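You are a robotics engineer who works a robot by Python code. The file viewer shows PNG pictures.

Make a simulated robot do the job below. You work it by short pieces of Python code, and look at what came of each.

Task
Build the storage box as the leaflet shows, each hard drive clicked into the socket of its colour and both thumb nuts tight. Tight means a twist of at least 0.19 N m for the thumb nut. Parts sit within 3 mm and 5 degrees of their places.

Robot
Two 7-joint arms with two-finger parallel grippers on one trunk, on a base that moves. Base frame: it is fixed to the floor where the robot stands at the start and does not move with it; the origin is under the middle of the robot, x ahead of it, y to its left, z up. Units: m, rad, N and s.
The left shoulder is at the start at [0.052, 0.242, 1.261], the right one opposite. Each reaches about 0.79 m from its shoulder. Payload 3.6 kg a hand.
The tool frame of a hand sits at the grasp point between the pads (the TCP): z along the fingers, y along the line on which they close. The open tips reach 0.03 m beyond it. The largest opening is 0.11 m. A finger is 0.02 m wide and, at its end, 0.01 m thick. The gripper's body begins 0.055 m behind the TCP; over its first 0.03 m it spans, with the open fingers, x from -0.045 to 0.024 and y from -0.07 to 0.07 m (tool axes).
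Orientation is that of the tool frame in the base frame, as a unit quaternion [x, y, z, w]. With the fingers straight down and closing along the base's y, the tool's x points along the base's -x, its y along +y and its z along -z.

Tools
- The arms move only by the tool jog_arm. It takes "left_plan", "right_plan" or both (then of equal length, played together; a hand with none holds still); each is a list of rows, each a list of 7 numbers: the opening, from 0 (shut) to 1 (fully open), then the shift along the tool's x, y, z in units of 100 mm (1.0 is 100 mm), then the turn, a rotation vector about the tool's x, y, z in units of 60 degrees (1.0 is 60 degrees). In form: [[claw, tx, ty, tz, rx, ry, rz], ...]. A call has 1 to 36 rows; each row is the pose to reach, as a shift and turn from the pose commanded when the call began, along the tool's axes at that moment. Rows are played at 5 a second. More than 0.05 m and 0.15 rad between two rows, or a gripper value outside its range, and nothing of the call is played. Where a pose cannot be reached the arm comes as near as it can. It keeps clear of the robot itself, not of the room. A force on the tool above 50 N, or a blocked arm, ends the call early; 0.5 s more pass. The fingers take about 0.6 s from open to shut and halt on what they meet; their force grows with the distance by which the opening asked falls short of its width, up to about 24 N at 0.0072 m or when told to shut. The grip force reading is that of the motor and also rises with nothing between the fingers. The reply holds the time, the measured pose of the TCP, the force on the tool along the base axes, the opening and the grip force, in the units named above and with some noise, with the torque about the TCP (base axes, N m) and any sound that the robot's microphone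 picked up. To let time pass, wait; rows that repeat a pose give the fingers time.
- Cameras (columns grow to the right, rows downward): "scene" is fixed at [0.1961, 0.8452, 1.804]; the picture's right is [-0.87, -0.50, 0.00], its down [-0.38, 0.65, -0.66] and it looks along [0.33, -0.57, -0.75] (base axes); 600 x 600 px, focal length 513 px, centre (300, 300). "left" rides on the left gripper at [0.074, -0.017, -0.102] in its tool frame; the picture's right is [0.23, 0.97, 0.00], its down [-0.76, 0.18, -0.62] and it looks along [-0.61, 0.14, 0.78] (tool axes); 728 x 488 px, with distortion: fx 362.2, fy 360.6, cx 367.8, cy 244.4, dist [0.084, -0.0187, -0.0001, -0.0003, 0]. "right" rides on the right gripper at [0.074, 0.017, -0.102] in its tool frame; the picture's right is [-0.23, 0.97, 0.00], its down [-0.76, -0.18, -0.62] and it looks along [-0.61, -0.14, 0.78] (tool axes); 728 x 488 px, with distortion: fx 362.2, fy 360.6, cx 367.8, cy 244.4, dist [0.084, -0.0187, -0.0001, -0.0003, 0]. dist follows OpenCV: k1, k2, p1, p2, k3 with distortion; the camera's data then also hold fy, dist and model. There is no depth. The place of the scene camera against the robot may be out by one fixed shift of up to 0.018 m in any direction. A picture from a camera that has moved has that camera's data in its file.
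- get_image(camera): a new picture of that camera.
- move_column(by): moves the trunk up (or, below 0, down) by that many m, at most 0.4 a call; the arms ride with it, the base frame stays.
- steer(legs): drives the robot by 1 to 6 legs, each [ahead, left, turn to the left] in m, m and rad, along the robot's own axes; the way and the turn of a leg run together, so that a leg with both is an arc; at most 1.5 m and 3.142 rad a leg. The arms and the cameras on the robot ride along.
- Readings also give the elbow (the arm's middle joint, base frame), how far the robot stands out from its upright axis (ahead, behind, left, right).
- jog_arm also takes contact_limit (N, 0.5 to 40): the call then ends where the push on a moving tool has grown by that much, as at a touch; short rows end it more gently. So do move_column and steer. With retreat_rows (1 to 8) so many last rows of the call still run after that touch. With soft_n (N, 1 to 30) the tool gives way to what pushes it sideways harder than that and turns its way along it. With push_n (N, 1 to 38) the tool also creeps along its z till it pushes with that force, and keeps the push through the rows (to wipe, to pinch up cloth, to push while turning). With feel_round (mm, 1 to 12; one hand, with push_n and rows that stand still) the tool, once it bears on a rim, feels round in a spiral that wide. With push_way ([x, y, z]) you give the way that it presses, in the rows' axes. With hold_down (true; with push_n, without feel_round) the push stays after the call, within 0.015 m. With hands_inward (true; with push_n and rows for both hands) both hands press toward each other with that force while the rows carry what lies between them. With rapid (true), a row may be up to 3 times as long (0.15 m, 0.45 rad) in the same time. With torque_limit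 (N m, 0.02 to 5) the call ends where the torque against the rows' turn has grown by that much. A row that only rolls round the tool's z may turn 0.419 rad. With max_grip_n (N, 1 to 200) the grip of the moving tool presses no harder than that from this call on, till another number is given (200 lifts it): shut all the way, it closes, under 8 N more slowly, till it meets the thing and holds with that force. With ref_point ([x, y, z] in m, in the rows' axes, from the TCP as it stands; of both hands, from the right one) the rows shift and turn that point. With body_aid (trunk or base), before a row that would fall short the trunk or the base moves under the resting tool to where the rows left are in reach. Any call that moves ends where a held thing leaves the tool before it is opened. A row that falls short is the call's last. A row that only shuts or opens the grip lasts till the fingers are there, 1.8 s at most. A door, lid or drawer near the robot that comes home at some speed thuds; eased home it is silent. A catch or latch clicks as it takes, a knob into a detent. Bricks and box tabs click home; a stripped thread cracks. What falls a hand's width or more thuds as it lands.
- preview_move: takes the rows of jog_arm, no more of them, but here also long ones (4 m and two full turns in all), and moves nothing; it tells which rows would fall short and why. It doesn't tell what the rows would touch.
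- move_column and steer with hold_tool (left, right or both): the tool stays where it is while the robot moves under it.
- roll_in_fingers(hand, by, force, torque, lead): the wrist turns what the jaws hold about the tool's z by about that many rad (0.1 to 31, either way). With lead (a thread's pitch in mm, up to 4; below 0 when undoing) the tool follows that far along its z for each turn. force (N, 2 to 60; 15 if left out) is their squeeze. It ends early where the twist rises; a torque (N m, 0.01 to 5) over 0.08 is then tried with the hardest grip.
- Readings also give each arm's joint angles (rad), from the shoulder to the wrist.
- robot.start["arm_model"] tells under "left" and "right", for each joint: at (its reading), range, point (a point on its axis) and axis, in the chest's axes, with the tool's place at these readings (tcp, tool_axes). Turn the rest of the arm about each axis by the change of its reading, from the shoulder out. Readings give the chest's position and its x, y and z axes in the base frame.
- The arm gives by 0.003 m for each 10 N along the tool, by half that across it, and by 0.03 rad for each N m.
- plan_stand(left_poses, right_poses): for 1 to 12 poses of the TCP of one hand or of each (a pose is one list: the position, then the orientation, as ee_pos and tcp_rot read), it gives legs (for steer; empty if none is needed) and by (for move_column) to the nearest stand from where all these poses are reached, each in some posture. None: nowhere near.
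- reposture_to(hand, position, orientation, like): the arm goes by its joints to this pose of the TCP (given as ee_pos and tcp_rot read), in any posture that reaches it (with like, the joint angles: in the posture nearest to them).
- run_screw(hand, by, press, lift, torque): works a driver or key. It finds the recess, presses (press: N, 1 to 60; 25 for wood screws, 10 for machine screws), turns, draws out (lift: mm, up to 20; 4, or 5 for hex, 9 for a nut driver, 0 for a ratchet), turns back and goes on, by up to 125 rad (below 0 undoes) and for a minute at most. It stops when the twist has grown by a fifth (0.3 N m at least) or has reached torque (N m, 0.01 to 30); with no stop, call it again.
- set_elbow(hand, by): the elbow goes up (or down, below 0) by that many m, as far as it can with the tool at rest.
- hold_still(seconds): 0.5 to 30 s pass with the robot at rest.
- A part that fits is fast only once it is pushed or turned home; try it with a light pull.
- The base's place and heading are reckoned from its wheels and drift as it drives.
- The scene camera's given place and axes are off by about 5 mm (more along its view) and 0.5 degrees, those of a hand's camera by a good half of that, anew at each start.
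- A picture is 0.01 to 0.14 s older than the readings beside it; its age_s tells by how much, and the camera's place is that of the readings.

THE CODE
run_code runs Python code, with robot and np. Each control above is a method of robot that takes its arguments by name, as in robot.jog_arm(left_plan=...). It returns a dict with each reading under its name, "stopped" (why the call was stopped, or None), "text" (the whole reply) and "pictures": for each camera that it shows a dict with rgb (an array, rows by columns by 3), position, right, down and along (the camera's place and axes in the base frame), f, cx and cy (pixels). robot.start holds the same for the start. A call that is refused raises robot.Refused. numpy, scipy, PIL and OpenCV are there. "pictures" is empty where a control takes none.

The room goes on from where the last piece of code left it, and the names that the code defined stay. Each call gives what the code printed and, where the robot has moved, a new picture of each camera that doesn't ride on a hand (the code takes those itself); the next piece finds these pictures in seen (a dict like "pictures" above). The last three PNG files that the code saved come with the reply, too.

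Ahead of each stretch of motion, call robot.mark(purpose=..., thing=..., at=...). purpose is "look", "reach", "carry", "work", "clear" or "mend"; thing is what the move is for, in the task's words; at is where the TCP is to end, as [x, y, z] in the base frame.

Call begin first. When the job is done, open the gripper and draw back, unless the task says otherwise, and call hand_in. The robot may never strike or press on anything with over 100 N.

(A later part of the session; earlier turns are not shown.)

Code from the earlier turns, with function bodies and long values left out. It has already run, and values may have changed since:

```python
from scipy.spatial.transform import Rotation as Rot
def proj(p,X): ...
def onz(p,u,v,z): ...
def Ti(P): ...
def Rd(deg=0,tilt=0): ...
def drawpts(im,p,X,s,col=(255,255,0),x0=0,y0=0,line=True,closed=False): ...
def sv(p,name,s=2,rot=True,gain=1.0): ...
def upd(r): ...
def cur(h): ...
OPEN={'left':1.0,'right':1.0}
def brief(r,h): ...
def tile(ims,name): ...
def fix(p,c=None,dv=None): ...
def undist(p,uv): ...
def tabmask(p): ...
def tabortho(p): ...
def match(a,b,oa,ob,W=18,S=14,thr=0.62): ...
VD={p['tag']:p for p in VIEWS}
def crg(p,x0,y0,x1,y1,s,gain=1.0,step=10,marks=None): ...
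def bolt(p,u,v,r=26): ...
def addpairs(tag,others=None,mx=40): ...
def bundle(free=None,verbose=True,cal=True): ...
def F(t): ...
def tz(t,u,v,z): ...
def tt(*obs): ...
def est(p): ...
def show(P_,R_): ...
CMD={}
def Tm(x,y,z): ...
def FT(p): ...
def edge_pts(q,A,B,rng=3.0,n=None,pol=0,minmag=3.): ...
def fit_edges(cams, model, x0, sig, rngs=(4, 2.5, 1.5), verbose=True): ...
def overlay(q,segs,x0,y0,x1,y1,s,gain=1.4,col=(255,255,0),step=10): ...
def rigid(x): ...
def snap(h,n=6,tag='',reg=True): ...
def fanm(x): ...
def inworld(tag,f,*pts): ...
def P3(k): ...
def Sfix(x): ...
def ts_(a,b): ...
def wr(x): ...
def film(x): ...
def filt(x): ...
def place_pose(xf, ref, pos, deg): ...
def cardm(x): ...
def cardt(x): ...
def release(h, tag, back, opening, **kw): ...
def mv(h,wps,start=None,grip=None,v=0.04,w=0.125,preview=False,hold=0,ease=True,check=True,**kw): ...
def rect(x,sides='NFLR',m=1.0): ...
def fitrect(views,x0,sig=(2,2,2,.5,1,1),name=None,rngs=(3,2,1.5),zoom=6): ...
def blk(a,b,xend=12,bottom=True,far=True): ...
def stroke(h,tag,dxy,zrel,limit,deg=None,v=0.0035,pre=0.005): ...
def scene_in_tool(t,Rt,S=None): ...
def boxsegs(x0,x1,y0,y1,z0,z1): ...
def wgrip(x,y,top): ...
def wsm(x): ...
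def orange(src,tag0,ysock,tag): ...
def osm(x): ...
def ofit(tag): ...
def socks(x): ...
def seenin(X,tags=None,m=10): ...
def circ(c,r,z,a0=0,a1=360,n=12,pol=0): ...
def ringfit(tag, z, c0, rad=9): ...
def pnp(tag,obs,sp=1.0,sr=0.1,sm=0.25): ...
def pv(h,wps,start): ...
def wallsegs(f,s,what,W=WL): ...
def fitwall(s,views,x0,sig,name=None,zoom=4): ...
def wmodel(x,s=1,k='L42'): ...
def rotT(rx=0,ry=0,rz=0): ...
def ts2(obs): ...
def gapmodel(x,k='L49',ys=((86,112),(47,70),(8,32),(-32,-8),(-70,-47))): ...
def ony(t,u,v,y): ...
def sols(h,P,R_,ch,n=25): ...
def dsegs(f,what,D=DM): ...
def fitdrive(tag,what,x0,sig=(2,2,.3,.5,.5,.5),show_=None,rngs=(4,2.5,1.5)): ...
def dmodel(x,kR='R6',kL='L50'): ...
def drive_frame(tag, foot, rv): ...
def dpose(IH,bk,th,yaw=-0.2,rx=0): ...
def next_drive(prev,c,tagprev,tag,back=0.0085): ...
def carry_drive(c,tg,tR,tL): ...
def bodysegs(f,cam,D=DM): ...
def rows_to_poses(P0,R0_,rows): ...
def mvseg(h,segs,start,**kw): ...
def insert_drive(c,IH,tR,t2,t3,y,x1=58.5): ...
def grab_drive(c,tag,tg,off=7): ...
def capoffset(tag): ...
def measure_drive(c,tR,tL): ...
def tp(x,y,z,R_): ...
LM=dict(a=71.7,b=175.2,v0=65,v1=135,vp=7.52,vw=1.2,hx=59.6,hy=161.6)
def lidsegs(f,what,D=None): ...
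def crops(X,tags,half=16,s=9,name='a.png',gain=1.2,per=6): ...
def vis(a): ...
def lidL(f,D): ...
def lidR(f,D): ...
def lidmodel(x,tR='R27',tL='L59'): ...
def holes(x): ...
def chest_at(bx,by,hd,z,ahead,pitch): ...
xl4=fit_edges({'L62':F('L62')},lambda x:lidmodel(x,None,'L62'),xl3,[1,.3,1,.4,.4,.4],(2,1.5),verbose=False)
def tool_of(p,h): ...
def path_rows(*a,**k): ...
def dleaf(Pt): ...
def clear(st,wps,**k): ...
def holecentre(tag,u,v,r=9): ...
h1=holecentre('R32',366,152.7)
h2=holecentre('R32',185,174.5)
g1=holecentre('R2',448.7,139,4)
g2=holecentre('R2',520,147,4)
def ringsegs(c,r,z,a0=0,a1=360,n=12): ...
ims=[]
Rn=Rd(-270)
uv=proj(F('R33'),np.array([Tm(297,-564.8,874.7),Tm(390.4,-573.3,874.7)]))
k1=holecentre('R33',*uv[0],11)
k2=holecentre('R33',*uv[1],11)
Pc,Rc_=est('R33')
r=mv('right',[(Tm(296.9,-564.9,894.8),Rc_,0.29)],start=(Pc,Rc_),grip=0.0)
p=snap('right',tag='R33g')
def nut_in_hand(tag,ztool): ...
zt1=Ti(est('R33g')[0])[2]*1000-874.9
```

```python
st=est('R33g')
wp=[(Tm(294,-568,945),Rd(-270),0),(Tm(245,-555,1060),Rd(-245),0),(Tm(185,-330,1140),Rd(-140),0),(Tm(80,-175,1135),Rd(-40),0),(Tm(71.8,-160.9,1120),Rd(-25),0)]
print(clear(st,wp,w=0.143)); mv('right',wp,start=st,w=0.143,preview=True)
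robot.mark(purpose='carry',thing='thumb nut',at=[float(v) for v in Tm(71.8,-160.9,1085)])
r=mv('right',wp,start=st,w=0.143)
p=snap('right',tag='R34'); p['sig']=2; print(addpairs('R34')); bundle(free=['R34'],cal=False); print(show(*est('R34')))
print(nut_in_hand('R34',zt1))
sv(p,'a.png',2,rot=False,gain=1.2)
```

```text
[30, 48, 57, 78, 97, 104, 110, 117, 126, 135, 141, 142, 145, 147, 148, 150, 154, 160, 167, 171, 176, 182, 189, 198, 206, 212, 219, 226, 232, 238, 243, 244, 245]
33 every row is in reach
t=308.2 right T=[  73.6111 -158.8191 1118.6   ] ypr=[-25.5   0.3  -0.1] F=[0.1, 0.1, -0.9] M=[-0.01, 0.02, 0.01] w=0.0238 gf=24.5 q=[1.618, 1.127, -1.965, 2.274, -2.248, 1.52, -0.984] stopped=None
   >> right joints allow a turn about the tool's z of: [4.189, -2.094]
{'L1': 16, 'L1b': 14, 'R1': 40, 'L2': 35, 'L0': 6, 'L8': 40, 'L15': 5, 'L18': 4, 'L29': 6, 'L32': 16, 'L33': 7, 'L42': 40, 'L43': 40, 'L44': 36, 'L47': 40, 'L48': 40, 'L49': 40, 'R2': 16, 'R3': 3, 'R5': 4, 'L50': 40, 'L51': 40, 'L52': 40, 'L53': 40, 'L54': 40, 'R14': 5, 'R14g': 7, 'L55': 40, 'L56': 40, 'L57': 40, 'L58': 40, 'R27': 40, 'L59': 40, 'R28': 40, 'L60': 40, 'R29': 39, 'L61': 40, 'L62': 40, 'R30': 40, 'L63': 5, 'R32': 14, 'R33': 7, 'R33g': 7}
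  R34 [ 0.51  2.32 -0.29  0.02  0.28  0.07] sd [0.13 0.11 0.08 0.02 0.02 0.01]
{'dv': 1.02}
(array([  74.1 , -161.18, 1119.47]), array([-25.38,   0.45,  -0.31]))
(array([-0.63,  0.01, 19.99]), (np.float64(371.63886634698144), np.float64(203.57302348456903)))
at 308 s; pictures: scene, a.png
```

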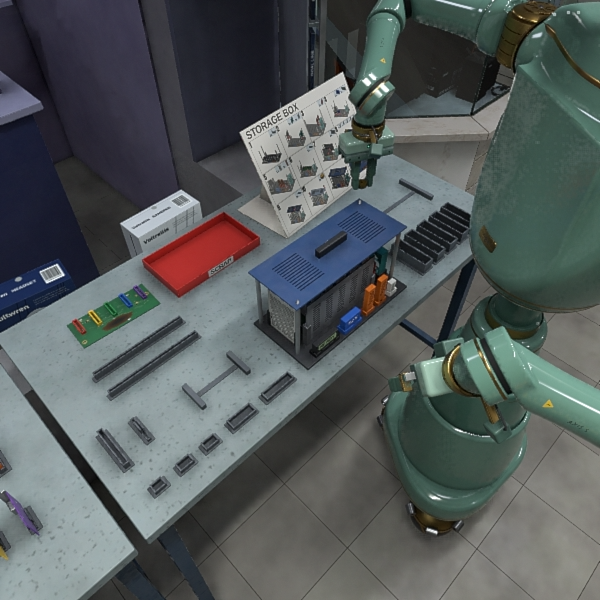

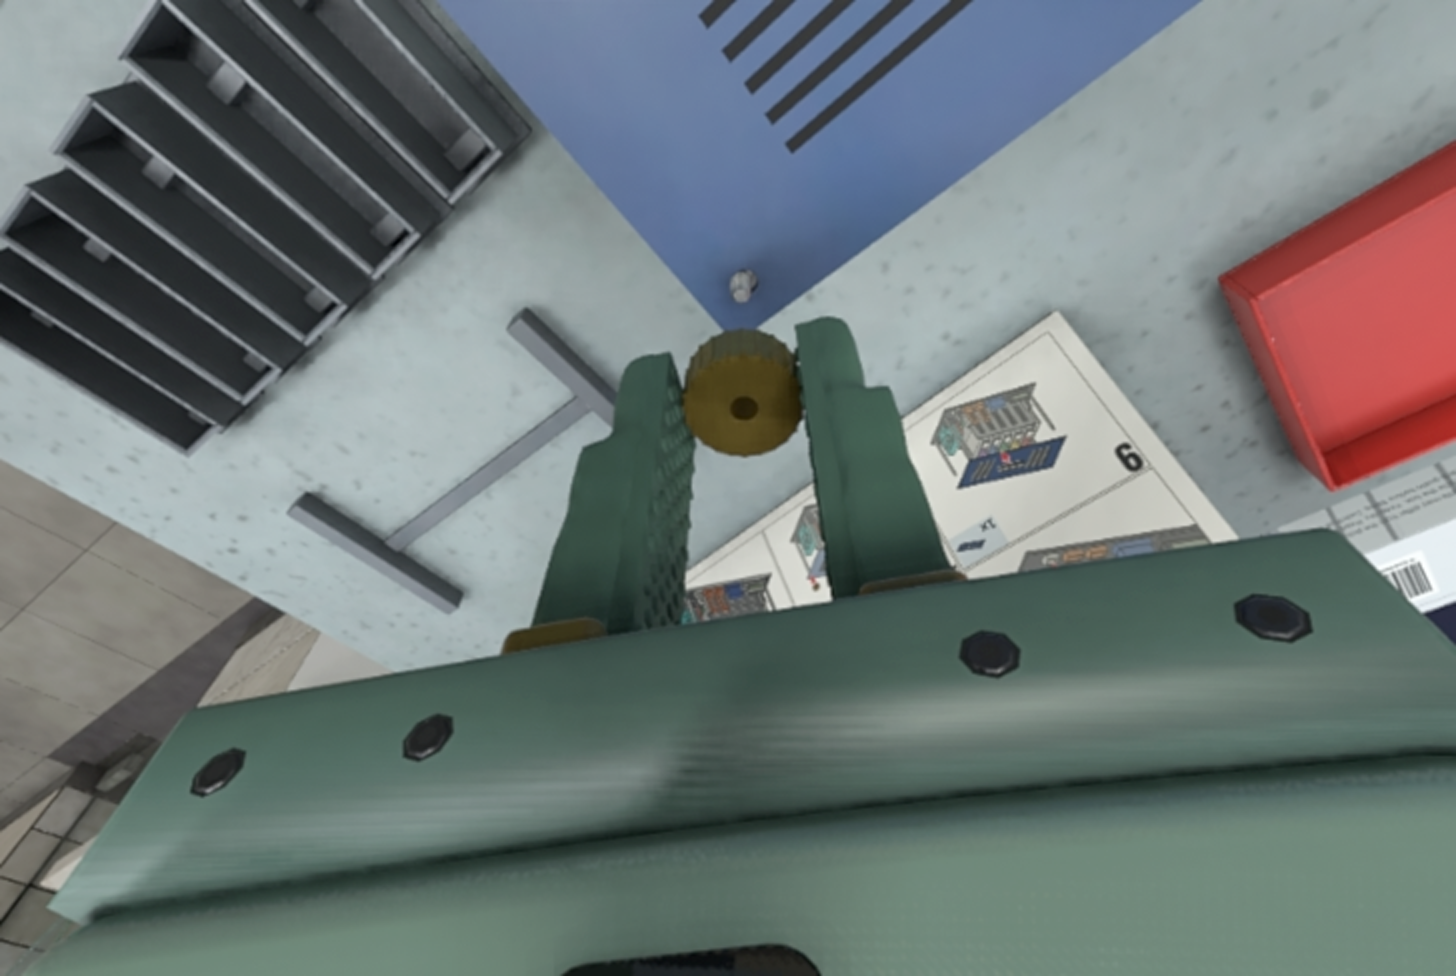

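```python
crops((71.8,-160.9,1051),['R34'],half=16,s=22,name='a.png',per=1)
def lidBR(f,D=LM,xs=(-165,-75),ys=(0,60),idx=(7,8,9,10,11)):
    S=lidsegs(f,[('x',1,*xs),('y',-1,*ys)],D)
    for i in idx:
        S.append((f((i-5.5)*D['vp']-0.8,-D['v1'],0),f((i-5.5)*D['vp']+0.8,-D['v1'],0)))
        S+=lidsegs(f,[('vs',-1,[i],133.5,133.5-max(5,(i-6.3)*10))],D)
    return S
xb=fit_edges({'R34':F('R34')},lambda x:{'R34':lidBR(wr(x))},xl4,[1.5,1.5,1.5,.05,.05,.2],(3,2,1.5)); print(holes(xb))
tile([overlay(F('R34'),lidBR(wr(xb)),210,0,610,180,3,1.3,step=50)],'b.png')
```

```text
fit [  13.6     2.26 1041.83    0.04    0.06   -0.16] sd [0.21 0.05 0.3  0.05 0.05 0.09] 
  res [(25, 0.06), (22, 1.11), (3, -0.05), (1, 0.06), (4, 0.1), (3, -0.03), (9, 0.01), (12, 0.06), (3, -0.03), (18, -0.05), (21, 0.02), (3, 0.03), (20, -0.09), (22, -0.01), (3, 0.02), (20, -0.15), (22, -0.03)]
(array([ -45.75,  164.27, 1042.  ]), array([  72.96, -159.76, 1041.66]))
at 308 s; pictures: a.png, b.png
```

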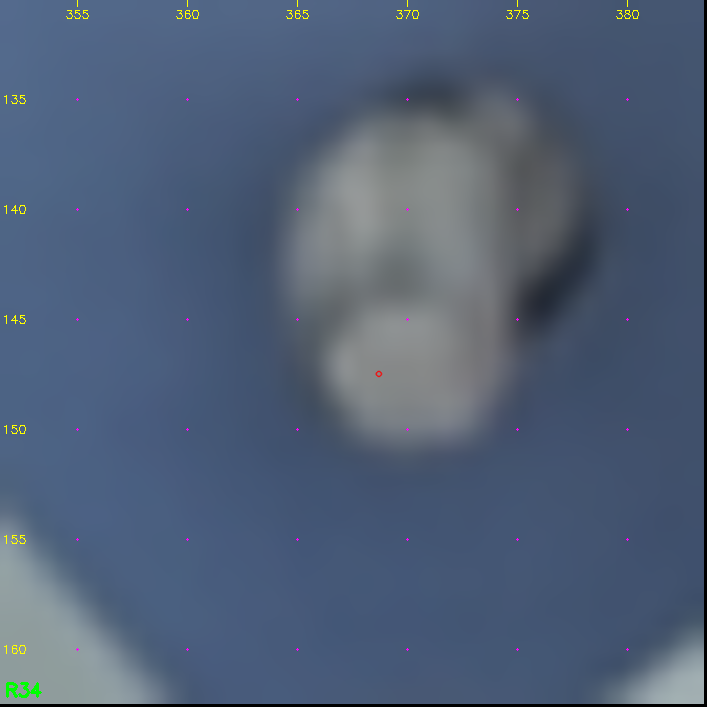

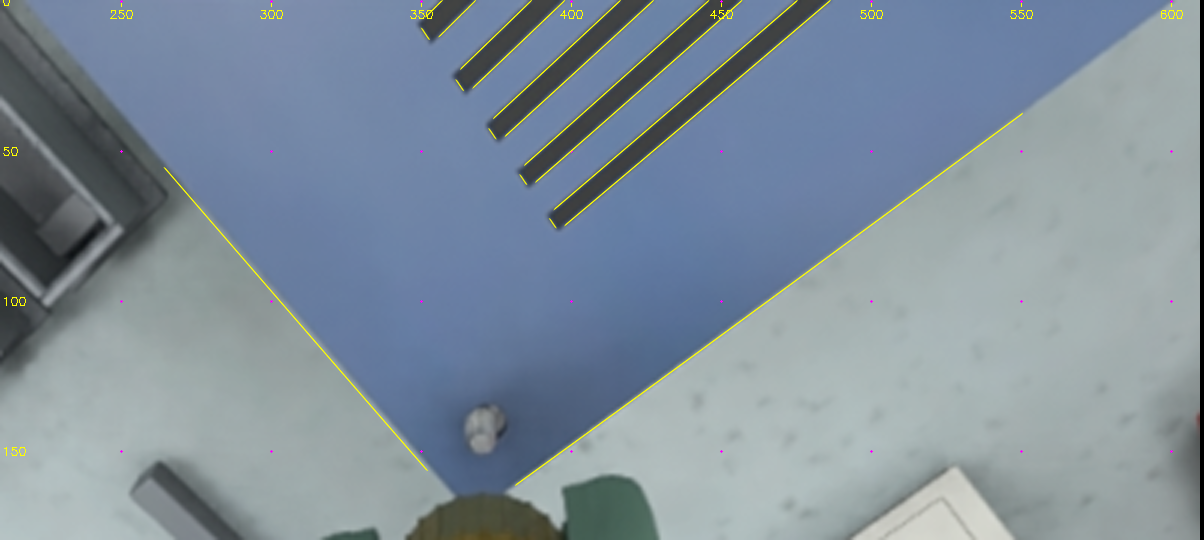

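```python
S1=tz('R34',369.9,147.3,1.0507); f=wr(xb); Sloc=Rot.from_rotvec(np.radians(xb[3:6])).inv().apply(S1-xb[:3]); print(S1,Sloc)
NB=np.array([-0.6,-0.1,35.0])/1000
Rs=Rd(-25.4)
def nutpose(S,dz,R_): return Tm(S[0],S[1],S[2]+dz)-R_.apply(NB)
r=mv('right',[(nutpose(S1,18,Rs),Rs,0),(nutpose(S1,3.5,Rs),Rs,0)],start=est('R34'),v=0.008,contact_limit=4)
p=snap('right',tag='R35'); p['sig']=2; addpairs('R35'); bundle(free=['R35'],cal=False); print(show(*est('R35')))
xb2=fit_edges({'R35':F('R35')},lambda x:{'R35':lidBR(wr(x),xs=(-155,-85),ys=(10,50))},xb,[1.5,1.5,1.5,.05,.05,.2],(3,2,1.5))
S2=Ti(wr(xb2)(*Sloc))*1000; Pc,Rc_=est('R35'); N=Ti(Pc+Rc_.apply(NB))*1000; print('stud',S2.round(2),'nut',N.round(2),(S2-N).round(2))
tile([overlay(F('R35'),lidBR(wr(xb2),xs=(-155,-85),ys=(10,50)),160,0,660,260,3,1.3,step=50)],'a.png')
```

```text
[  72.2 -160.5 1050.7] [  59.0368 -162.5906    9.0348]
t=310.0 right T=[  72.1267 -156.3138 1089.5   ] ypr=[-25.6  -0.4   0.3] F=[-1.2, 0.5, -0.3] M=[-0.03, -0.01, -0.03] w=0.0238 gf=23.7 q=[1.543, 1.087, -1.984, 2.236, -2.313, 1.463, -0.932] stopped=None
   >> right joints allow a turn about the tool's z of: [4.363, -2.269]
  R35 [ 0.66  2.09 -0.91  0.03  0.27  0.02] sd [0.14 0.12 0.09 0.02 0.03 0.01]
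{'dv': 0.99}
(array([  72.59, -158.98, 1090.11]), array([-25.48,  -0.22,   0.03]))
fit [  13.5     2.33 1042.05    0.04    0.06   -0.15] sd [0.19 0.05 0.25 0.05 0.05 0.08] 
  res [(21, 0.2), None, (3, -0.07), (7, 0.1), (7, 0.04), (3, -0.02), (17, 0.05), (17, 0.0), (3, 0.03), (25, -0.01), (25, -0.03), (3, 0.06), (25, -0.06), (25, -0.06), (3, 0.02), (24, -0.11), (25, -0.06)]
stud [  72.12 -160.43 1050.91] nut [  73.22 -159.37 1055.12] [-1.09 -1.06 -4.21]
at 310 s; pictures: scene, a.png
```

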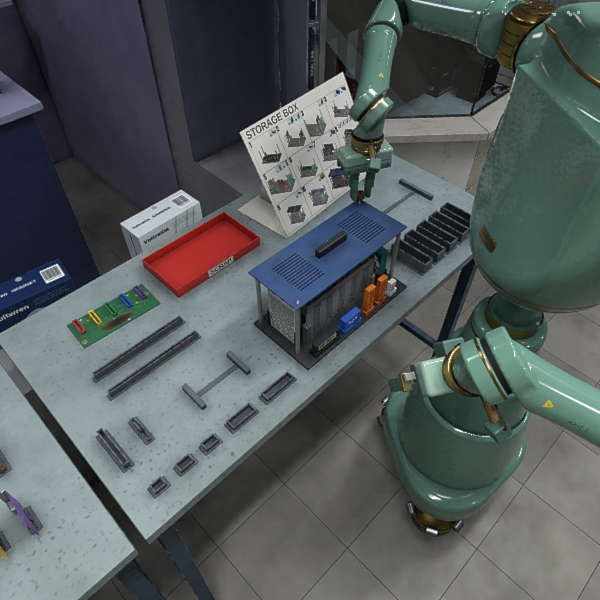

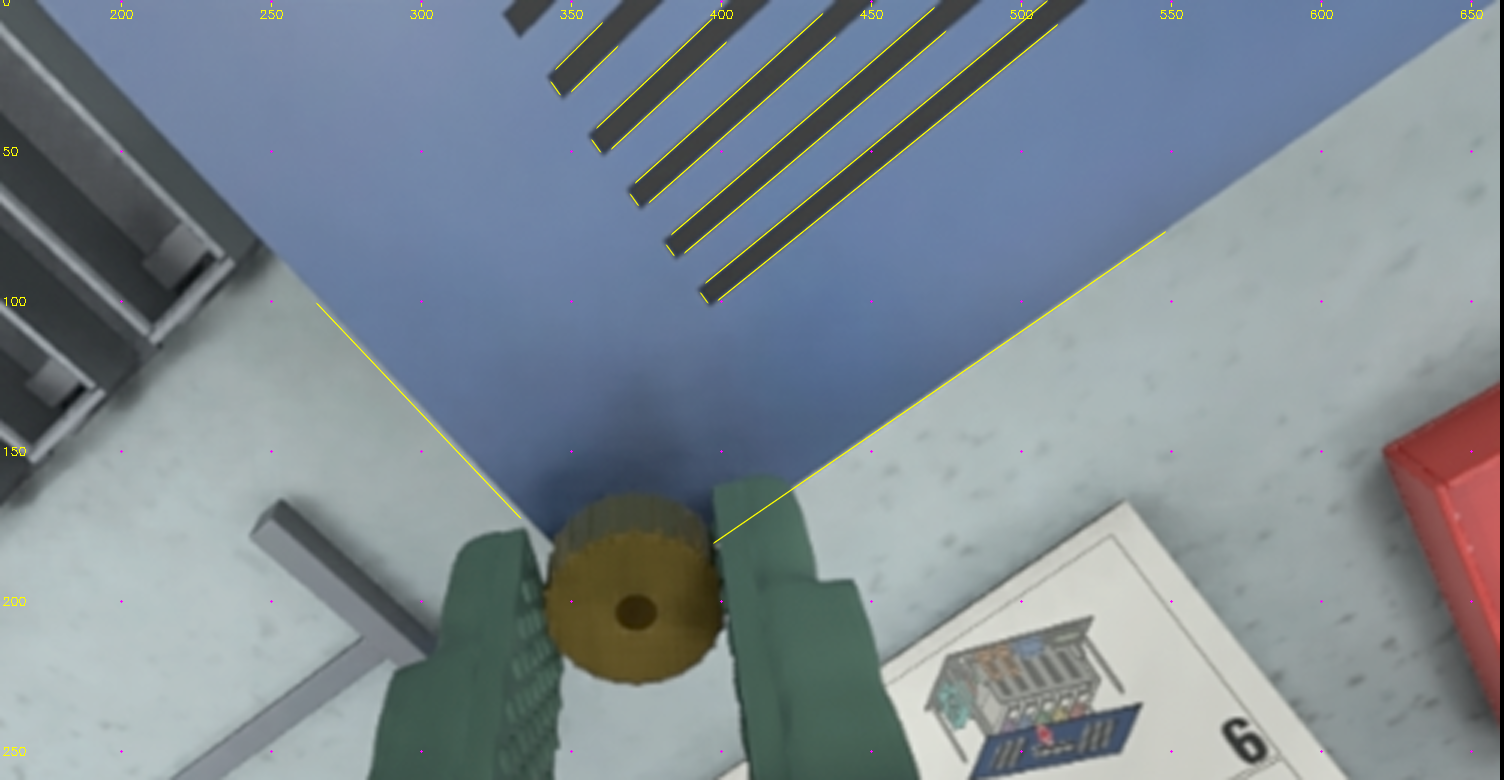

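```python
robot.mark(purpose='work',thing='thumb nut',at=[float(v) for v in nutpose(S2,-8.8,Rc_)])
r=mvseg('right',[([(nutpose(S2,2.5,Rc_),Rc_,0)],0.002,0.02),([(nutpose(S2,-3.5,Rc_),Rc_,0)],0.001,0.02)],(Pc,Rc_),contact_limit=4)
def nutstate(tag,xprev,Sloc,fn,**k):
    p=snap('right',tag=tag); p['sig']=2; addpairs(tag); bundle(free=[tag],cal=False,verbose=False)
    x=fit_edges({tag:F(tag)},lambda x:{tag:fn(wr(x),**k)},xprev,[1.5,1.5,1.0,.05,.05,.2],(3,2,1.5),verbose=False)
    S=Ti(wr(x)(*Sloc))*1000; Pc,Rc_=est(tag); N=Ti(Pc+Rc_.apply(NB))*1000; print(show(Pc,Rc_),'lid',x.round(2),'stud-nut',(S-N).round(2)); return x,S
xb3,S3=nutstate('R36',xb2,Sloc,lidBR,xs=(-150,-85),ys=(10,45)); print(nut_in_hand('R36',zt1))
tile([crg(F('R36'),290,130,450,260,6,1.4)],'a.png')
```

```text
9 rows
t=312.7 right T=[  70.5015 -158.3943 1080.2   ] ypr=[-25.8  -0.3   0.2] F=[0.7, 0.7, -0.2] M=[0.03, -0.01, -0.02] w=0.0238 gf=24.2 q=[1.52, 1.084, -1.99, 2.229, -2.33, 1.445, -0.916] stopped=None
   >> right joints allow a turn about the tool's z of: [4.363, -2.269]
(array([  71.32, -160.16, 1082.13]), array([-25.52,  -0.22,   0.07])) lid [  13.42    2.47 1041.92    0.04    0.07   -0.17] stud-nut [0.02 0.22 3.63]
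(array([-0.61,  0.02, 19.99]), (np.float64(371.6490731326206), np.float64(203.52977029868651)))
at 313 s; pictures: scene, a.png
```

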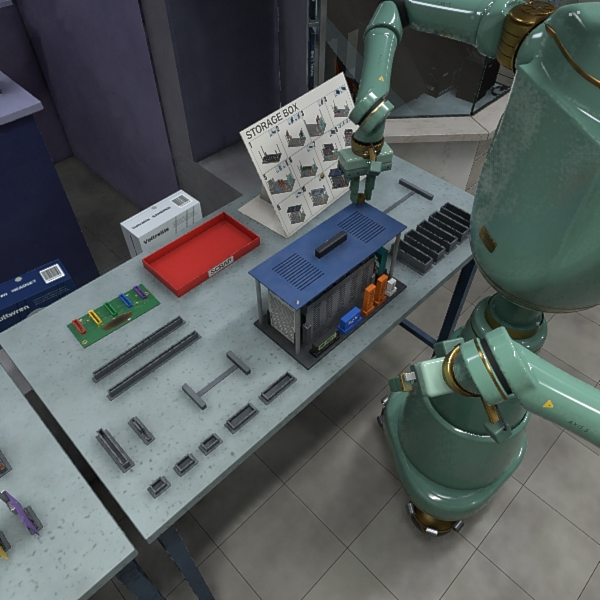

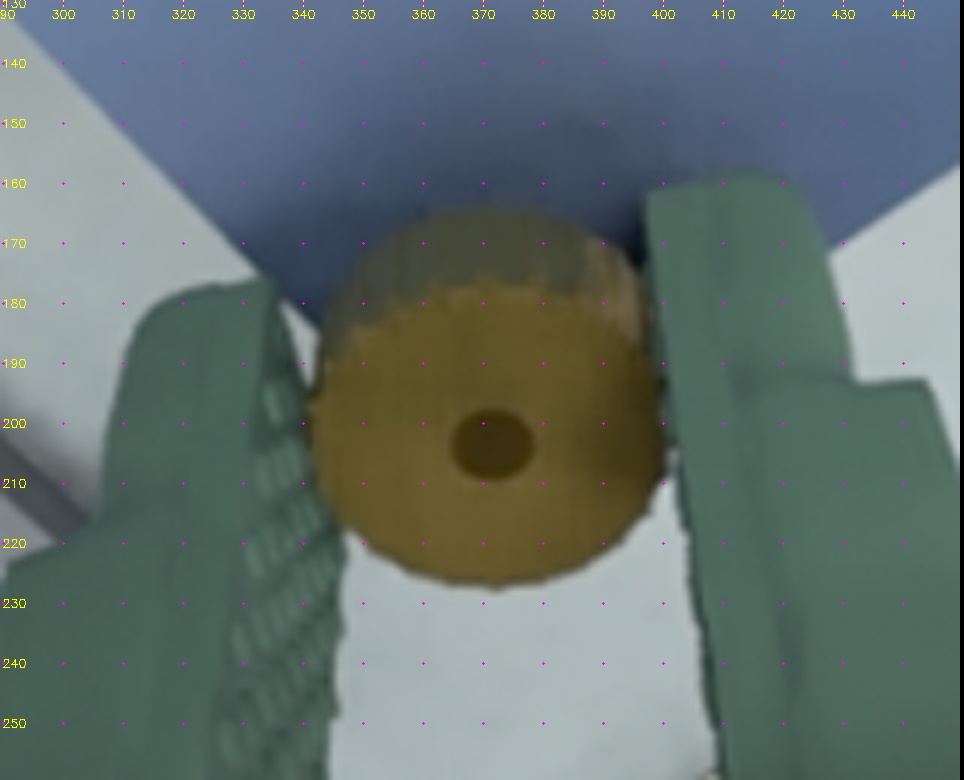

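```python
import inspect
print(OPEN, CMD)
img=robot.get_image(camera='right')
from PIL import Image
Image.fromarray(img['pictures']['right']['rgb']).save('now_r.png')
print(img['text'])
```

```text
{'left': 1.0, 'right': 0.0} {'left': (array([0.6286, 0.3383, 1.14  ]), Rotation.from_matrix(array([[ 0.2198,  0.9673, -0.1269],
                            [ 0.8377, -0.2538, -0.4836],
                            [-0.5   ,  0.    , -0.866 ]]))), 'right': (array([ 0.5605, -0.0729,  1.0824]), Rotation.from_matrix(array([[-0.7641,  0.6451,  0.0032],
                            [ 0.6451,  0.7641, -0.0021],
                            [-0.0038,  0.0005, -1.    ]])))}
taken
at 313 s; pictures: now_r.png
```

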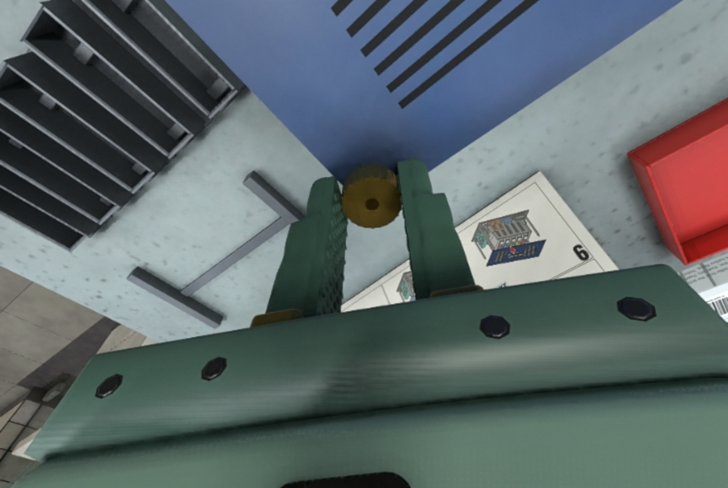

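```python
robot.mark(purpose='work',thing='thumb nut',at=[float(x) for x in Tm(71.3,-160.2,1078)])
rows=[[0,0,0,0.01*k,0,0,0] for k in (1,2,3,4)]
r=upd(robot.jog_arm(right_plan=rows,contact_limit=3)); brief(r,'right'); CMD['right']=cur('right')
xb4,S4=nutstate('R37',xb3,Sloc,lidBR,xs=(-150,-85),ys=(10,45))
print(nut_in_hand('R37',20.0))
Image.fromarray(VD['R37']['rgb'].astype(np.uint8)).save('now_r.png')
```

```text
t=313.7 right T=[  70.1605 -158.277  1079.8   ] ypr=[-25.6  -0.3   0.1] F=[2.8, 1.2, -0.8] M=[0.04, -0.02, -0.01] w=0.0238 gf=23.8 q=[1.517, 1.082, -1.99, 2.227, -2.332, 1.442, -0.915] stopped=stopped in row 3 (right hand): the force on the tool changed by as much as was asked; the commanded pose now lies on the row's line, as far along as the tool got
   >> right joints allow a turn about the tool's z of: [4.363, -2.269] | stopped in row 3 (right hand): the force on the tool changed by as much as was asked; the commanded pose now lies on the row's line, as far along as the tool got
(array([  71.22, -160.02, 1080.73]), array([-25.48,  -0.2 ,   0.12])) lid [  13.49    2.35 1042.05    0.04    0.08   -0.17] stud-nut [ 0.19 -0.07  5.16]
(array([-0.51,  0.04, 20.  ]), (np.float64(371.64486440724255), np.float64(203.29977879127182)))
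at 314 s; pictures: scene, now_r.png
```

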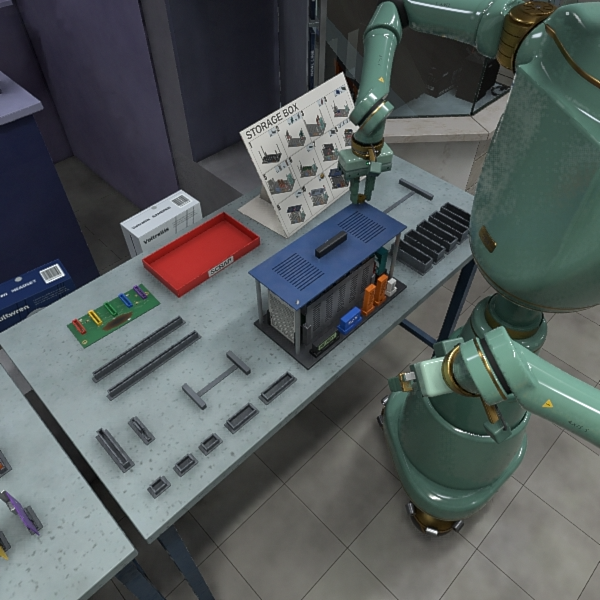

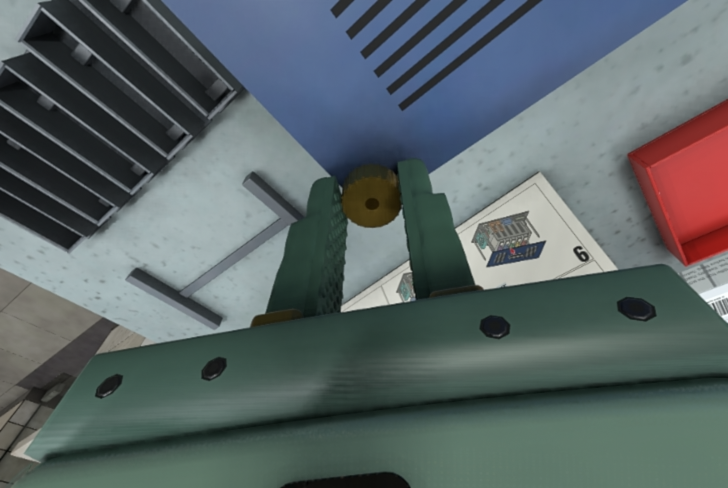

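```python
rows=[[0,0,0,0,0,0,float(a/np.radians(60))] for a in np.arange(0.3,3.91,0.3)]
print(len(rows))
r=upd(robot.jog_arm(right_plan=rows,push_n=4,torque_limit=0.15,ref_point=[-0.00055,0,0.03])); brief(r,'right'); CMD['right']=cur('right')
p=snap('right',tag='R38'); p['sig']=2
Image.fromarray(VD['R38']['rgb'].astype(np.uint8)).save('now_r.png')
```

```text
13
t=316.8 right T=[  72.5883 -158.4671 1080.2   ] ypr=[111.    0.4  -0.2] F=[2.1, 0.0, 4.1] M=[0.0, 0.04, 0.03] w=0.0238 gf=24.5 q=[0.878, 1.096, -1.251, 2.224, -2.595, 1.824, 2.697] stopped=None
   >> right joints allow a turn about the tool's z of: [0.524, -6.109]
at 317 s; pictures: scene, now_r.png
```

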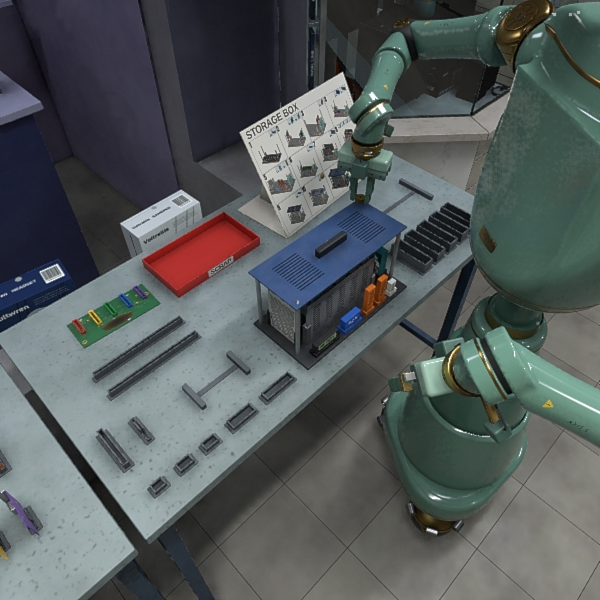

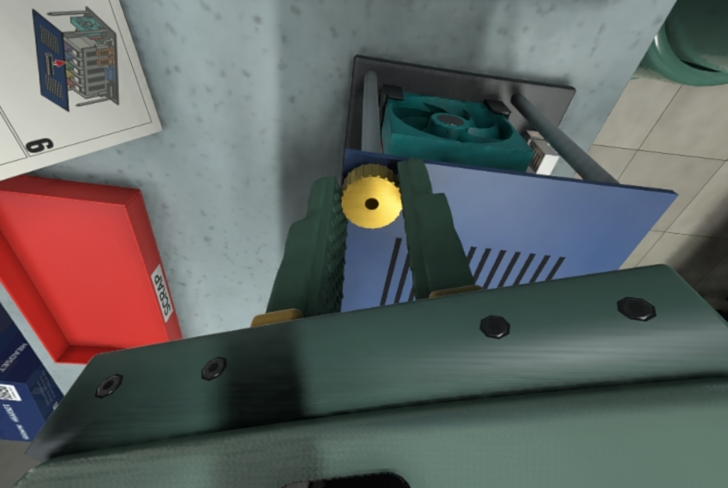

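```python
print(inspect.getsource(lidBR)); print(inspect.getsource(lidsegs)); print(LM, Sloc, xb4)
try:
    addpairs('R38'); bundle(free=['R38'],cal=False,verbose=False)
except Exception as e: print('err',e)
Pc,Rc_=est('R38'); print(show(Pc,Rc_), Ti(Pc+Rc_.apply(NB))*1000, S4)
print(nut_in_hand('R38',20.0))
im=crg('R38',372,200,60,6) if False else None
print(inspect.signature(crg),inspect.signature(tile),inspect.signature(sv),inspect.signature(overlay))
```

```text
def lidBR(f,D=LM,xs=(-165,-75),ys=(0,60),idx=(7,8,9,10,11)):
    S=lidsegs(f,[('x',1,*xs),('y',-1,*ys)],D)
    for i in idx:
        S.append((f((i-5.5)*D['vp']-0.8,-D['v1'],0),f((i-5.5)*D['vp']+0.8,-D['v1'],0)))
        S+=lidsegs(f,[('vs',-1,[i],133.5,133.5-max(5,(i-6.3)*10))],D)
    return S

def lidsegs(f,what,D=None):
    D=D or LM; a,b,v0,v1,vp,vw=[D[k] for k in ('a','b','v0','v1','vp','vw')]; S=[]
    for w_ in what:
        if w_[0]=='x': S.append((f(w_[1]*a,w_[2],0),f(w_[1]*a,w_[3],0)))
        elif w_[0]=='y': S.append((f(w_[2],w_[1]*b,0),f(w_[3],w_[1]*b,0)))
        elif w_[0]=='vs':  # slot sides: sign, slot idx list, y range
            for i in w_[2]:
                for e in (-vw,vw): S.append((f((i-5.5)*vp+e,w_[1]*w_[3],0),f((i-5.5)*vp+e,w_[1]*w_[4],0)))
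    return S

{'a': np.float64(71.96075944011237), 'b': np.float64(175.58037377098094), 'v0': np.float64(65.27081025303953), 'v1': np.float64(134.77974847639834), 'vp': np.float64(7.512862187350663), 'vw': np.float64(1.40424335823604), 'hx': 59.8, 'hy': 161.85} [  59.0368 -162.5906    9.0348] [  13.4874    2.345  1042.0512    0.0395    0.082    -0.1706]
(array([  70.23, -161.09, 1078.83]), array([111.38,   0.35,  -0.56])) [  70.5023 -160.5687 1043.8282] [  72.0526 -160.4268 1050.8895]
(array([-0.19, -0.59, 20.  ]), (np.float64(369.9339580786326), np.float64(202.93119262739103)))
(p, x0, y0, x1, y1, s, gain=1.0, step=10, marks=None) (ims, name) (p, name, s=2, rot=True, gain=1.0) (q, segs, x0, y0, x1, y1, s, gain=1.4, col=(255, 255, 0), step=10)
at 317 s; pictures: none, as the robot has not moved
```

```python
robot.mark(purpose='work',thing='thumb nut',at=[float(x) for x in Tm(71.3,-160.2,1077)])
r=upd(robot.roll_in_fingers(hand='right',by=31,lead=0.8,torque=0.28)); print(r['text']); CMD['right']=cur('right')
OPEN['right']=r['right_width']/0.11
p=snap('right',tag='R39'); p['sig']=2
Image.fromarray(VD['R39']['rgb'].astype(np.uint8)).save('now_r.png')
```

```text
time_s: 380.3
left_ee_pos: [0.2324, 0.3659, 1.138]
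left_tcp_rot: [0.374, 0.89, -0.102, 0.238]
left_wrist_force: [-0.2, -0.2, 0.2]
left_mean force: [0.03, -0.01, 0.08]
left_moment: [0.0, -0.02, 0.01]
left_width: 0.1097
left_gripper_force: 0.2
left_joint angles: [0.225, 0.853, -0.126, 2.04, 2.117, -2.068, -0.234]
left_elbow: [-0.0917, 0.3427, 1.2053]
right_ee_pos: [0.5608, -0.0702, 1.0761]
right_tcp_rot: [-0.678, 0.735, -0.004, 0.001]
right_wrist_force: [-0.1, -0.5, -0.3]
right_mean force: [0.02, 0.26, -0.55]
right_moment: [0.0, -0.01, -0.01]
right_width: 0.0379
right_gripper_force: 0.1
right_joint angles: [0.517, 0.981, -0.819, 2.218, -2.847, 2.108, 2.63]
right_elbow: [0.5713, -0.359, 1.2439]
trunk travel left (down, up): [-0.518, 0.245]
robot x, y, heading: [0.1438, -0.0788, 0.718]
stands out: [0.427, 0.326, 0.552, 0.564]
chest position: [0.1524, -0.0737, 1.4048]
chest axes: [[0.7521, 0.6586, -0.0227], [-0.6588, 0.7523, 0.0], [0.0171, 0.015, 0.9997]]
fingers rolled: 19.024
strokes: 7
at 380 s; pictures: scene, now_r.png
```

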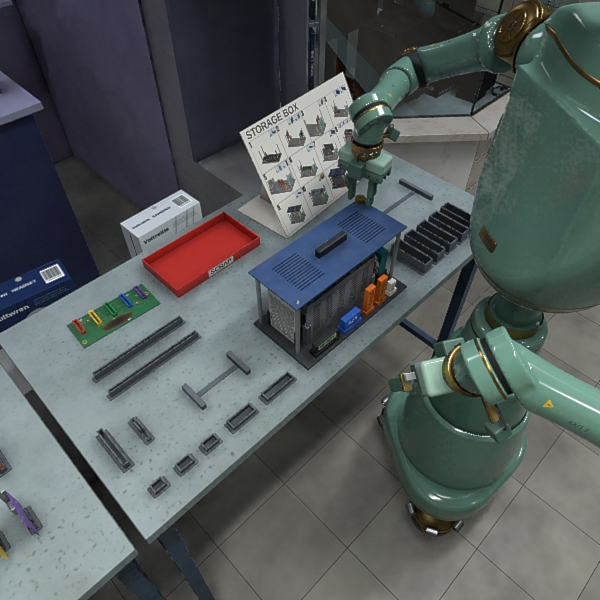

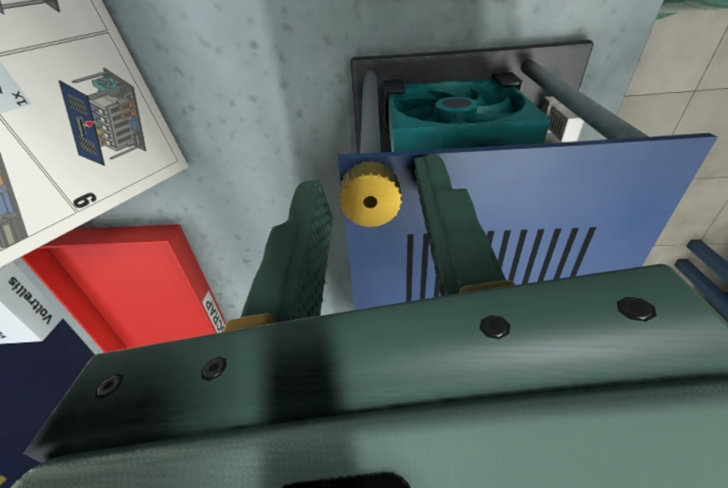

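```python
print(Ti(np.array(r['right_elbow']))*1000, r['stopped'])
r=upd(robot.roll_in_fingers(hand='right',by=19,lead=0.8,torque=0.28)); print(r['text']); CMD['right']=cur('right')
OPEN['right']=r['right_width']/0.11
p=snap('right',tag='R40'); p['sig']=2
Image.fromarray(VD['R40']['rgb'].astype(np.uint8)).save('now_r.png')
```

```text
[ 154.4885 -434.0032 1243.9   ] None
time_s: 412.3
left_ee_pos: [0.2324, 0.3659, 1.138]
left_tcp_rot: [0.374, 0.89, -0.102, 0.238]
left_wrist_force: [0.1, -0.7, -0.4]
left_mean force: [-0.26, -0.05, -0.1]
left_moment: [0.0, -0.01, -0.05]
left_width: 0.1097
left_gripper_force: 0.1
left_joint angles: [0.225, 0.855, -0.126, 2.04, 2.117, -2.068, -0.234]
left_elbow: [-0.0917, 0.3427, 1.2053]
right_ee_pos: [0.5613, -0.0703, 1.076]
right_tcp_rot: [0.926, 0.378, 0.002, 0.001]
right_wrist_force: [-0.8, -0.2, 0.2]
right_mean force: [-0.23, -0.06, 0.24]
right_moment: [-0.02, -0.02, -0.01]
right_width: 0.0374
right_gripper_force: 0.1
right_joint angles: [0.895, 1.098, -1.276, 2.217, -2.581, 1.799, 0.471]
right_elbow: [0.6031, -0.3549, 1.3039]
trunk travel left (down, up): [-0.518, 0.245]
robot x, y, heading: [0.1438, -0.0787, 0.718]
stands out: [0.427, 0.326, 0.552, 0.575]
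chest position: [0.1524, -0.0737, 1.4048]
chest axes: [[0.7521, 0.6586, -0.0227], [-0.6588, 0.7523, 0.0], [0.0171, 0.015, 0.9997]]
fingers rolled: 3.648
strokes: 4
stopped: it turns too hard, or the strokes slip, at about 0.22 N m
at 412 s; pictures: scene, now_r.png
```

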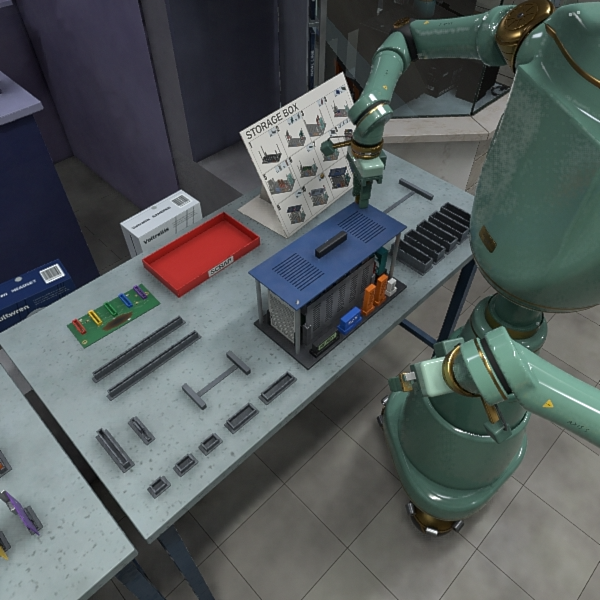

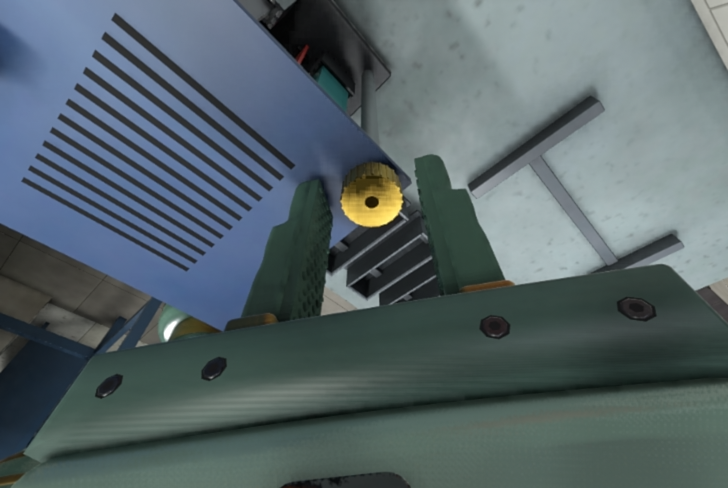

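```python
for t in ('R39','R40'):
    try:
        addpairs(t); bundle(free=[t],cal=False,verbose=False)
    except Exception as e: print('err',e)
    print(t,show(*est(t)),show(*VD[t]['tool']), nut_in_hand(t,20.0))
```

```text
R39 (array([  70.01, -160.14, 1076.99]), array([100.2 ,   0.26,  -0.52])) (array([  69.49, -160.85, 1077.8 ]), array([100.35,   0.24,  -0.39])) (array([ 0.5, -0.8, 20. ]), (np.float64(369.0207835604055), np.float64(201.60144906480704)))
R40 (array([  72.4 , -159.71, 1076.17]), array([-120.58,   -0.45,    0.13])) (array([  70.74, -161.46, 1078.46]), array([-120.62,   -0.1 ,    0.21])) (array([ 3.01, -0.  , 20.  ]), (np.float64(369.5450180901854), np.float64(195.86716399621073)))
at 412 s; pictures: none, as the robot has not moved
```

```python
def circ(f,cx,cy,z,r,n=24):
    a=np.linspace(0,2*np.pi,n+1); P=[f(cx+r*np.cos(t),cy+r*np.sin(t),z) for t in a]; return [(P[i],P[i+1]) for i in range(n)]
def lid40(f):
    S=lidsegs(f,[('x',1,-140,-70)])
    S+=lidsegs(f,[('vs',-1,list(range(12)),70,130)])
    for i in range(12):
        for v in (LM['v0'],LM['v1']): S.append((f((i-5.5)*LM['vp']-0.8,-v,0),f((i-5.5)*LM['vp']+0.8,-v,0)))
    return S
q=F('R40')
x40=fit_edges({'a':q},lambda x:{'a':lid40(wr(x))},xb4,[2,2,2,.1,.1,.3],(4,2.5,1.5))
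f=wr(x40)
sg=lid40(f)+circ(f,Sloc[0],Sloc[1],15,12)+circ(f,Sloc[0],Sloc[1],15,2.5)+circ(f,Sloc[0],Sloc[1],3,12)
a=overlay(q,sg,0,0,450,300,2); b=crg(q,330,150,420,240,7,1.3); c=overlay(q,sg[-72:],330,150,420,240,7,1.3)
Image.fromarray(a).save('a.png'); Image.fromarray(np.hstack([b,c])).save('b.png')
```

```text
fit [  13.78    2.88 1041.25   -0.1     0.01   -0.18] sd [0.06 0.02 0.12 0.07 0.05 0.03] 
  res [(17, 0.16), (25, 0.11), (25, -0.15), (25, 0.15), (25, -0.11), (25, 0.16), (25, -0.09), (25, 0.18), (25, -0.06), (25, 0.17), (25, -0.04), (25, 0.16), (25, -0.04), (25, 0.18), (25, -0.02), (25, 0.15), (25, -0.05), (25, 0.11), (25, -0.04), (25, 0.06), (25, -0.11), (25, -0.01), (25, -0.14), (25, -0.05), (25, -0.21), (3, 0.04), (3, -0.17), (3, 0.1), (3, -0.11), (3, -0.0), (3, -0.09), (3, 0.08), (3, -0.23), (3, -0.01), (3, -0.17), (3, -0.0), (3, -0.13), (3, 0.08), (3, -0.03), (3, 0.03), (3, -0.01), (3, -0.03), (3, 0.06), (3, -0.02), (3, 0.04), (3, 0.01), (3, 0.12), (3, -0.07), (3, 0.22)]
at 412 s; pictures: a.png, b.png
```

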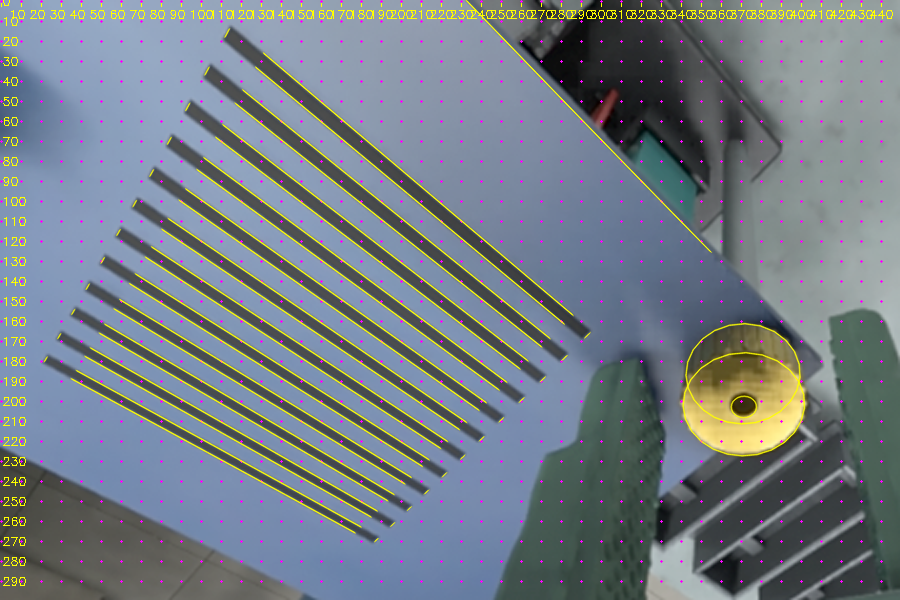

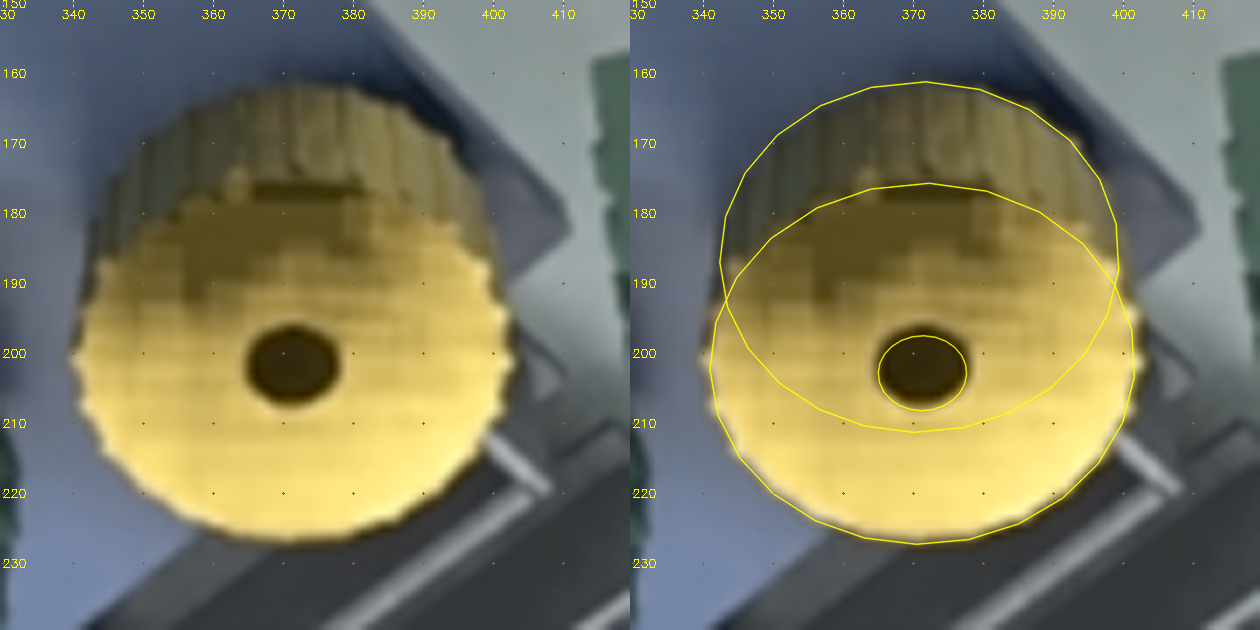

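```python
robot.mark(purpose='work',thing='thumb nut',at=[float(x) for x in r['right_ee_pos']])
rows=[[0,0,0,0,0,0,0]]+[[0,0,0,0,0,0,float(a/np.radians(60))] for a in np.arange(0.04,0.321,0.04)]
r=upd(robot.jog_arm(right_plan=rows,torque_limit=0.3,max_grip_n=200)); OPEN['right']=0; brief(r,'right'); CMD['right']=cur('right')
p=snap('right',tag='R41'); p['sig']=2
Image.fromarray(np.hstack([crg(F('R40'),330,150,420,240,7,1.3),crg(F('R41'),330,150,420,240,7,1.3)])).save('b.png')
```

```text
t=415.5 right T=[  71.4132 -157.5348 1076.4   ] ypr=[-138.3    0.     0.4] F=[0.4, -1.6, 1.5] M=[0.01, 0.02, 0.26] w=0.0234 gf=23.6 q=[0.846, 1.089, -1.218, 2.218, -2.608, 1.834, 0.752] stopped=None
   >> right joints allow a turn about the tool's z of: [2.443, -4.189]
at 416 s; pictures: scene, b.png
```

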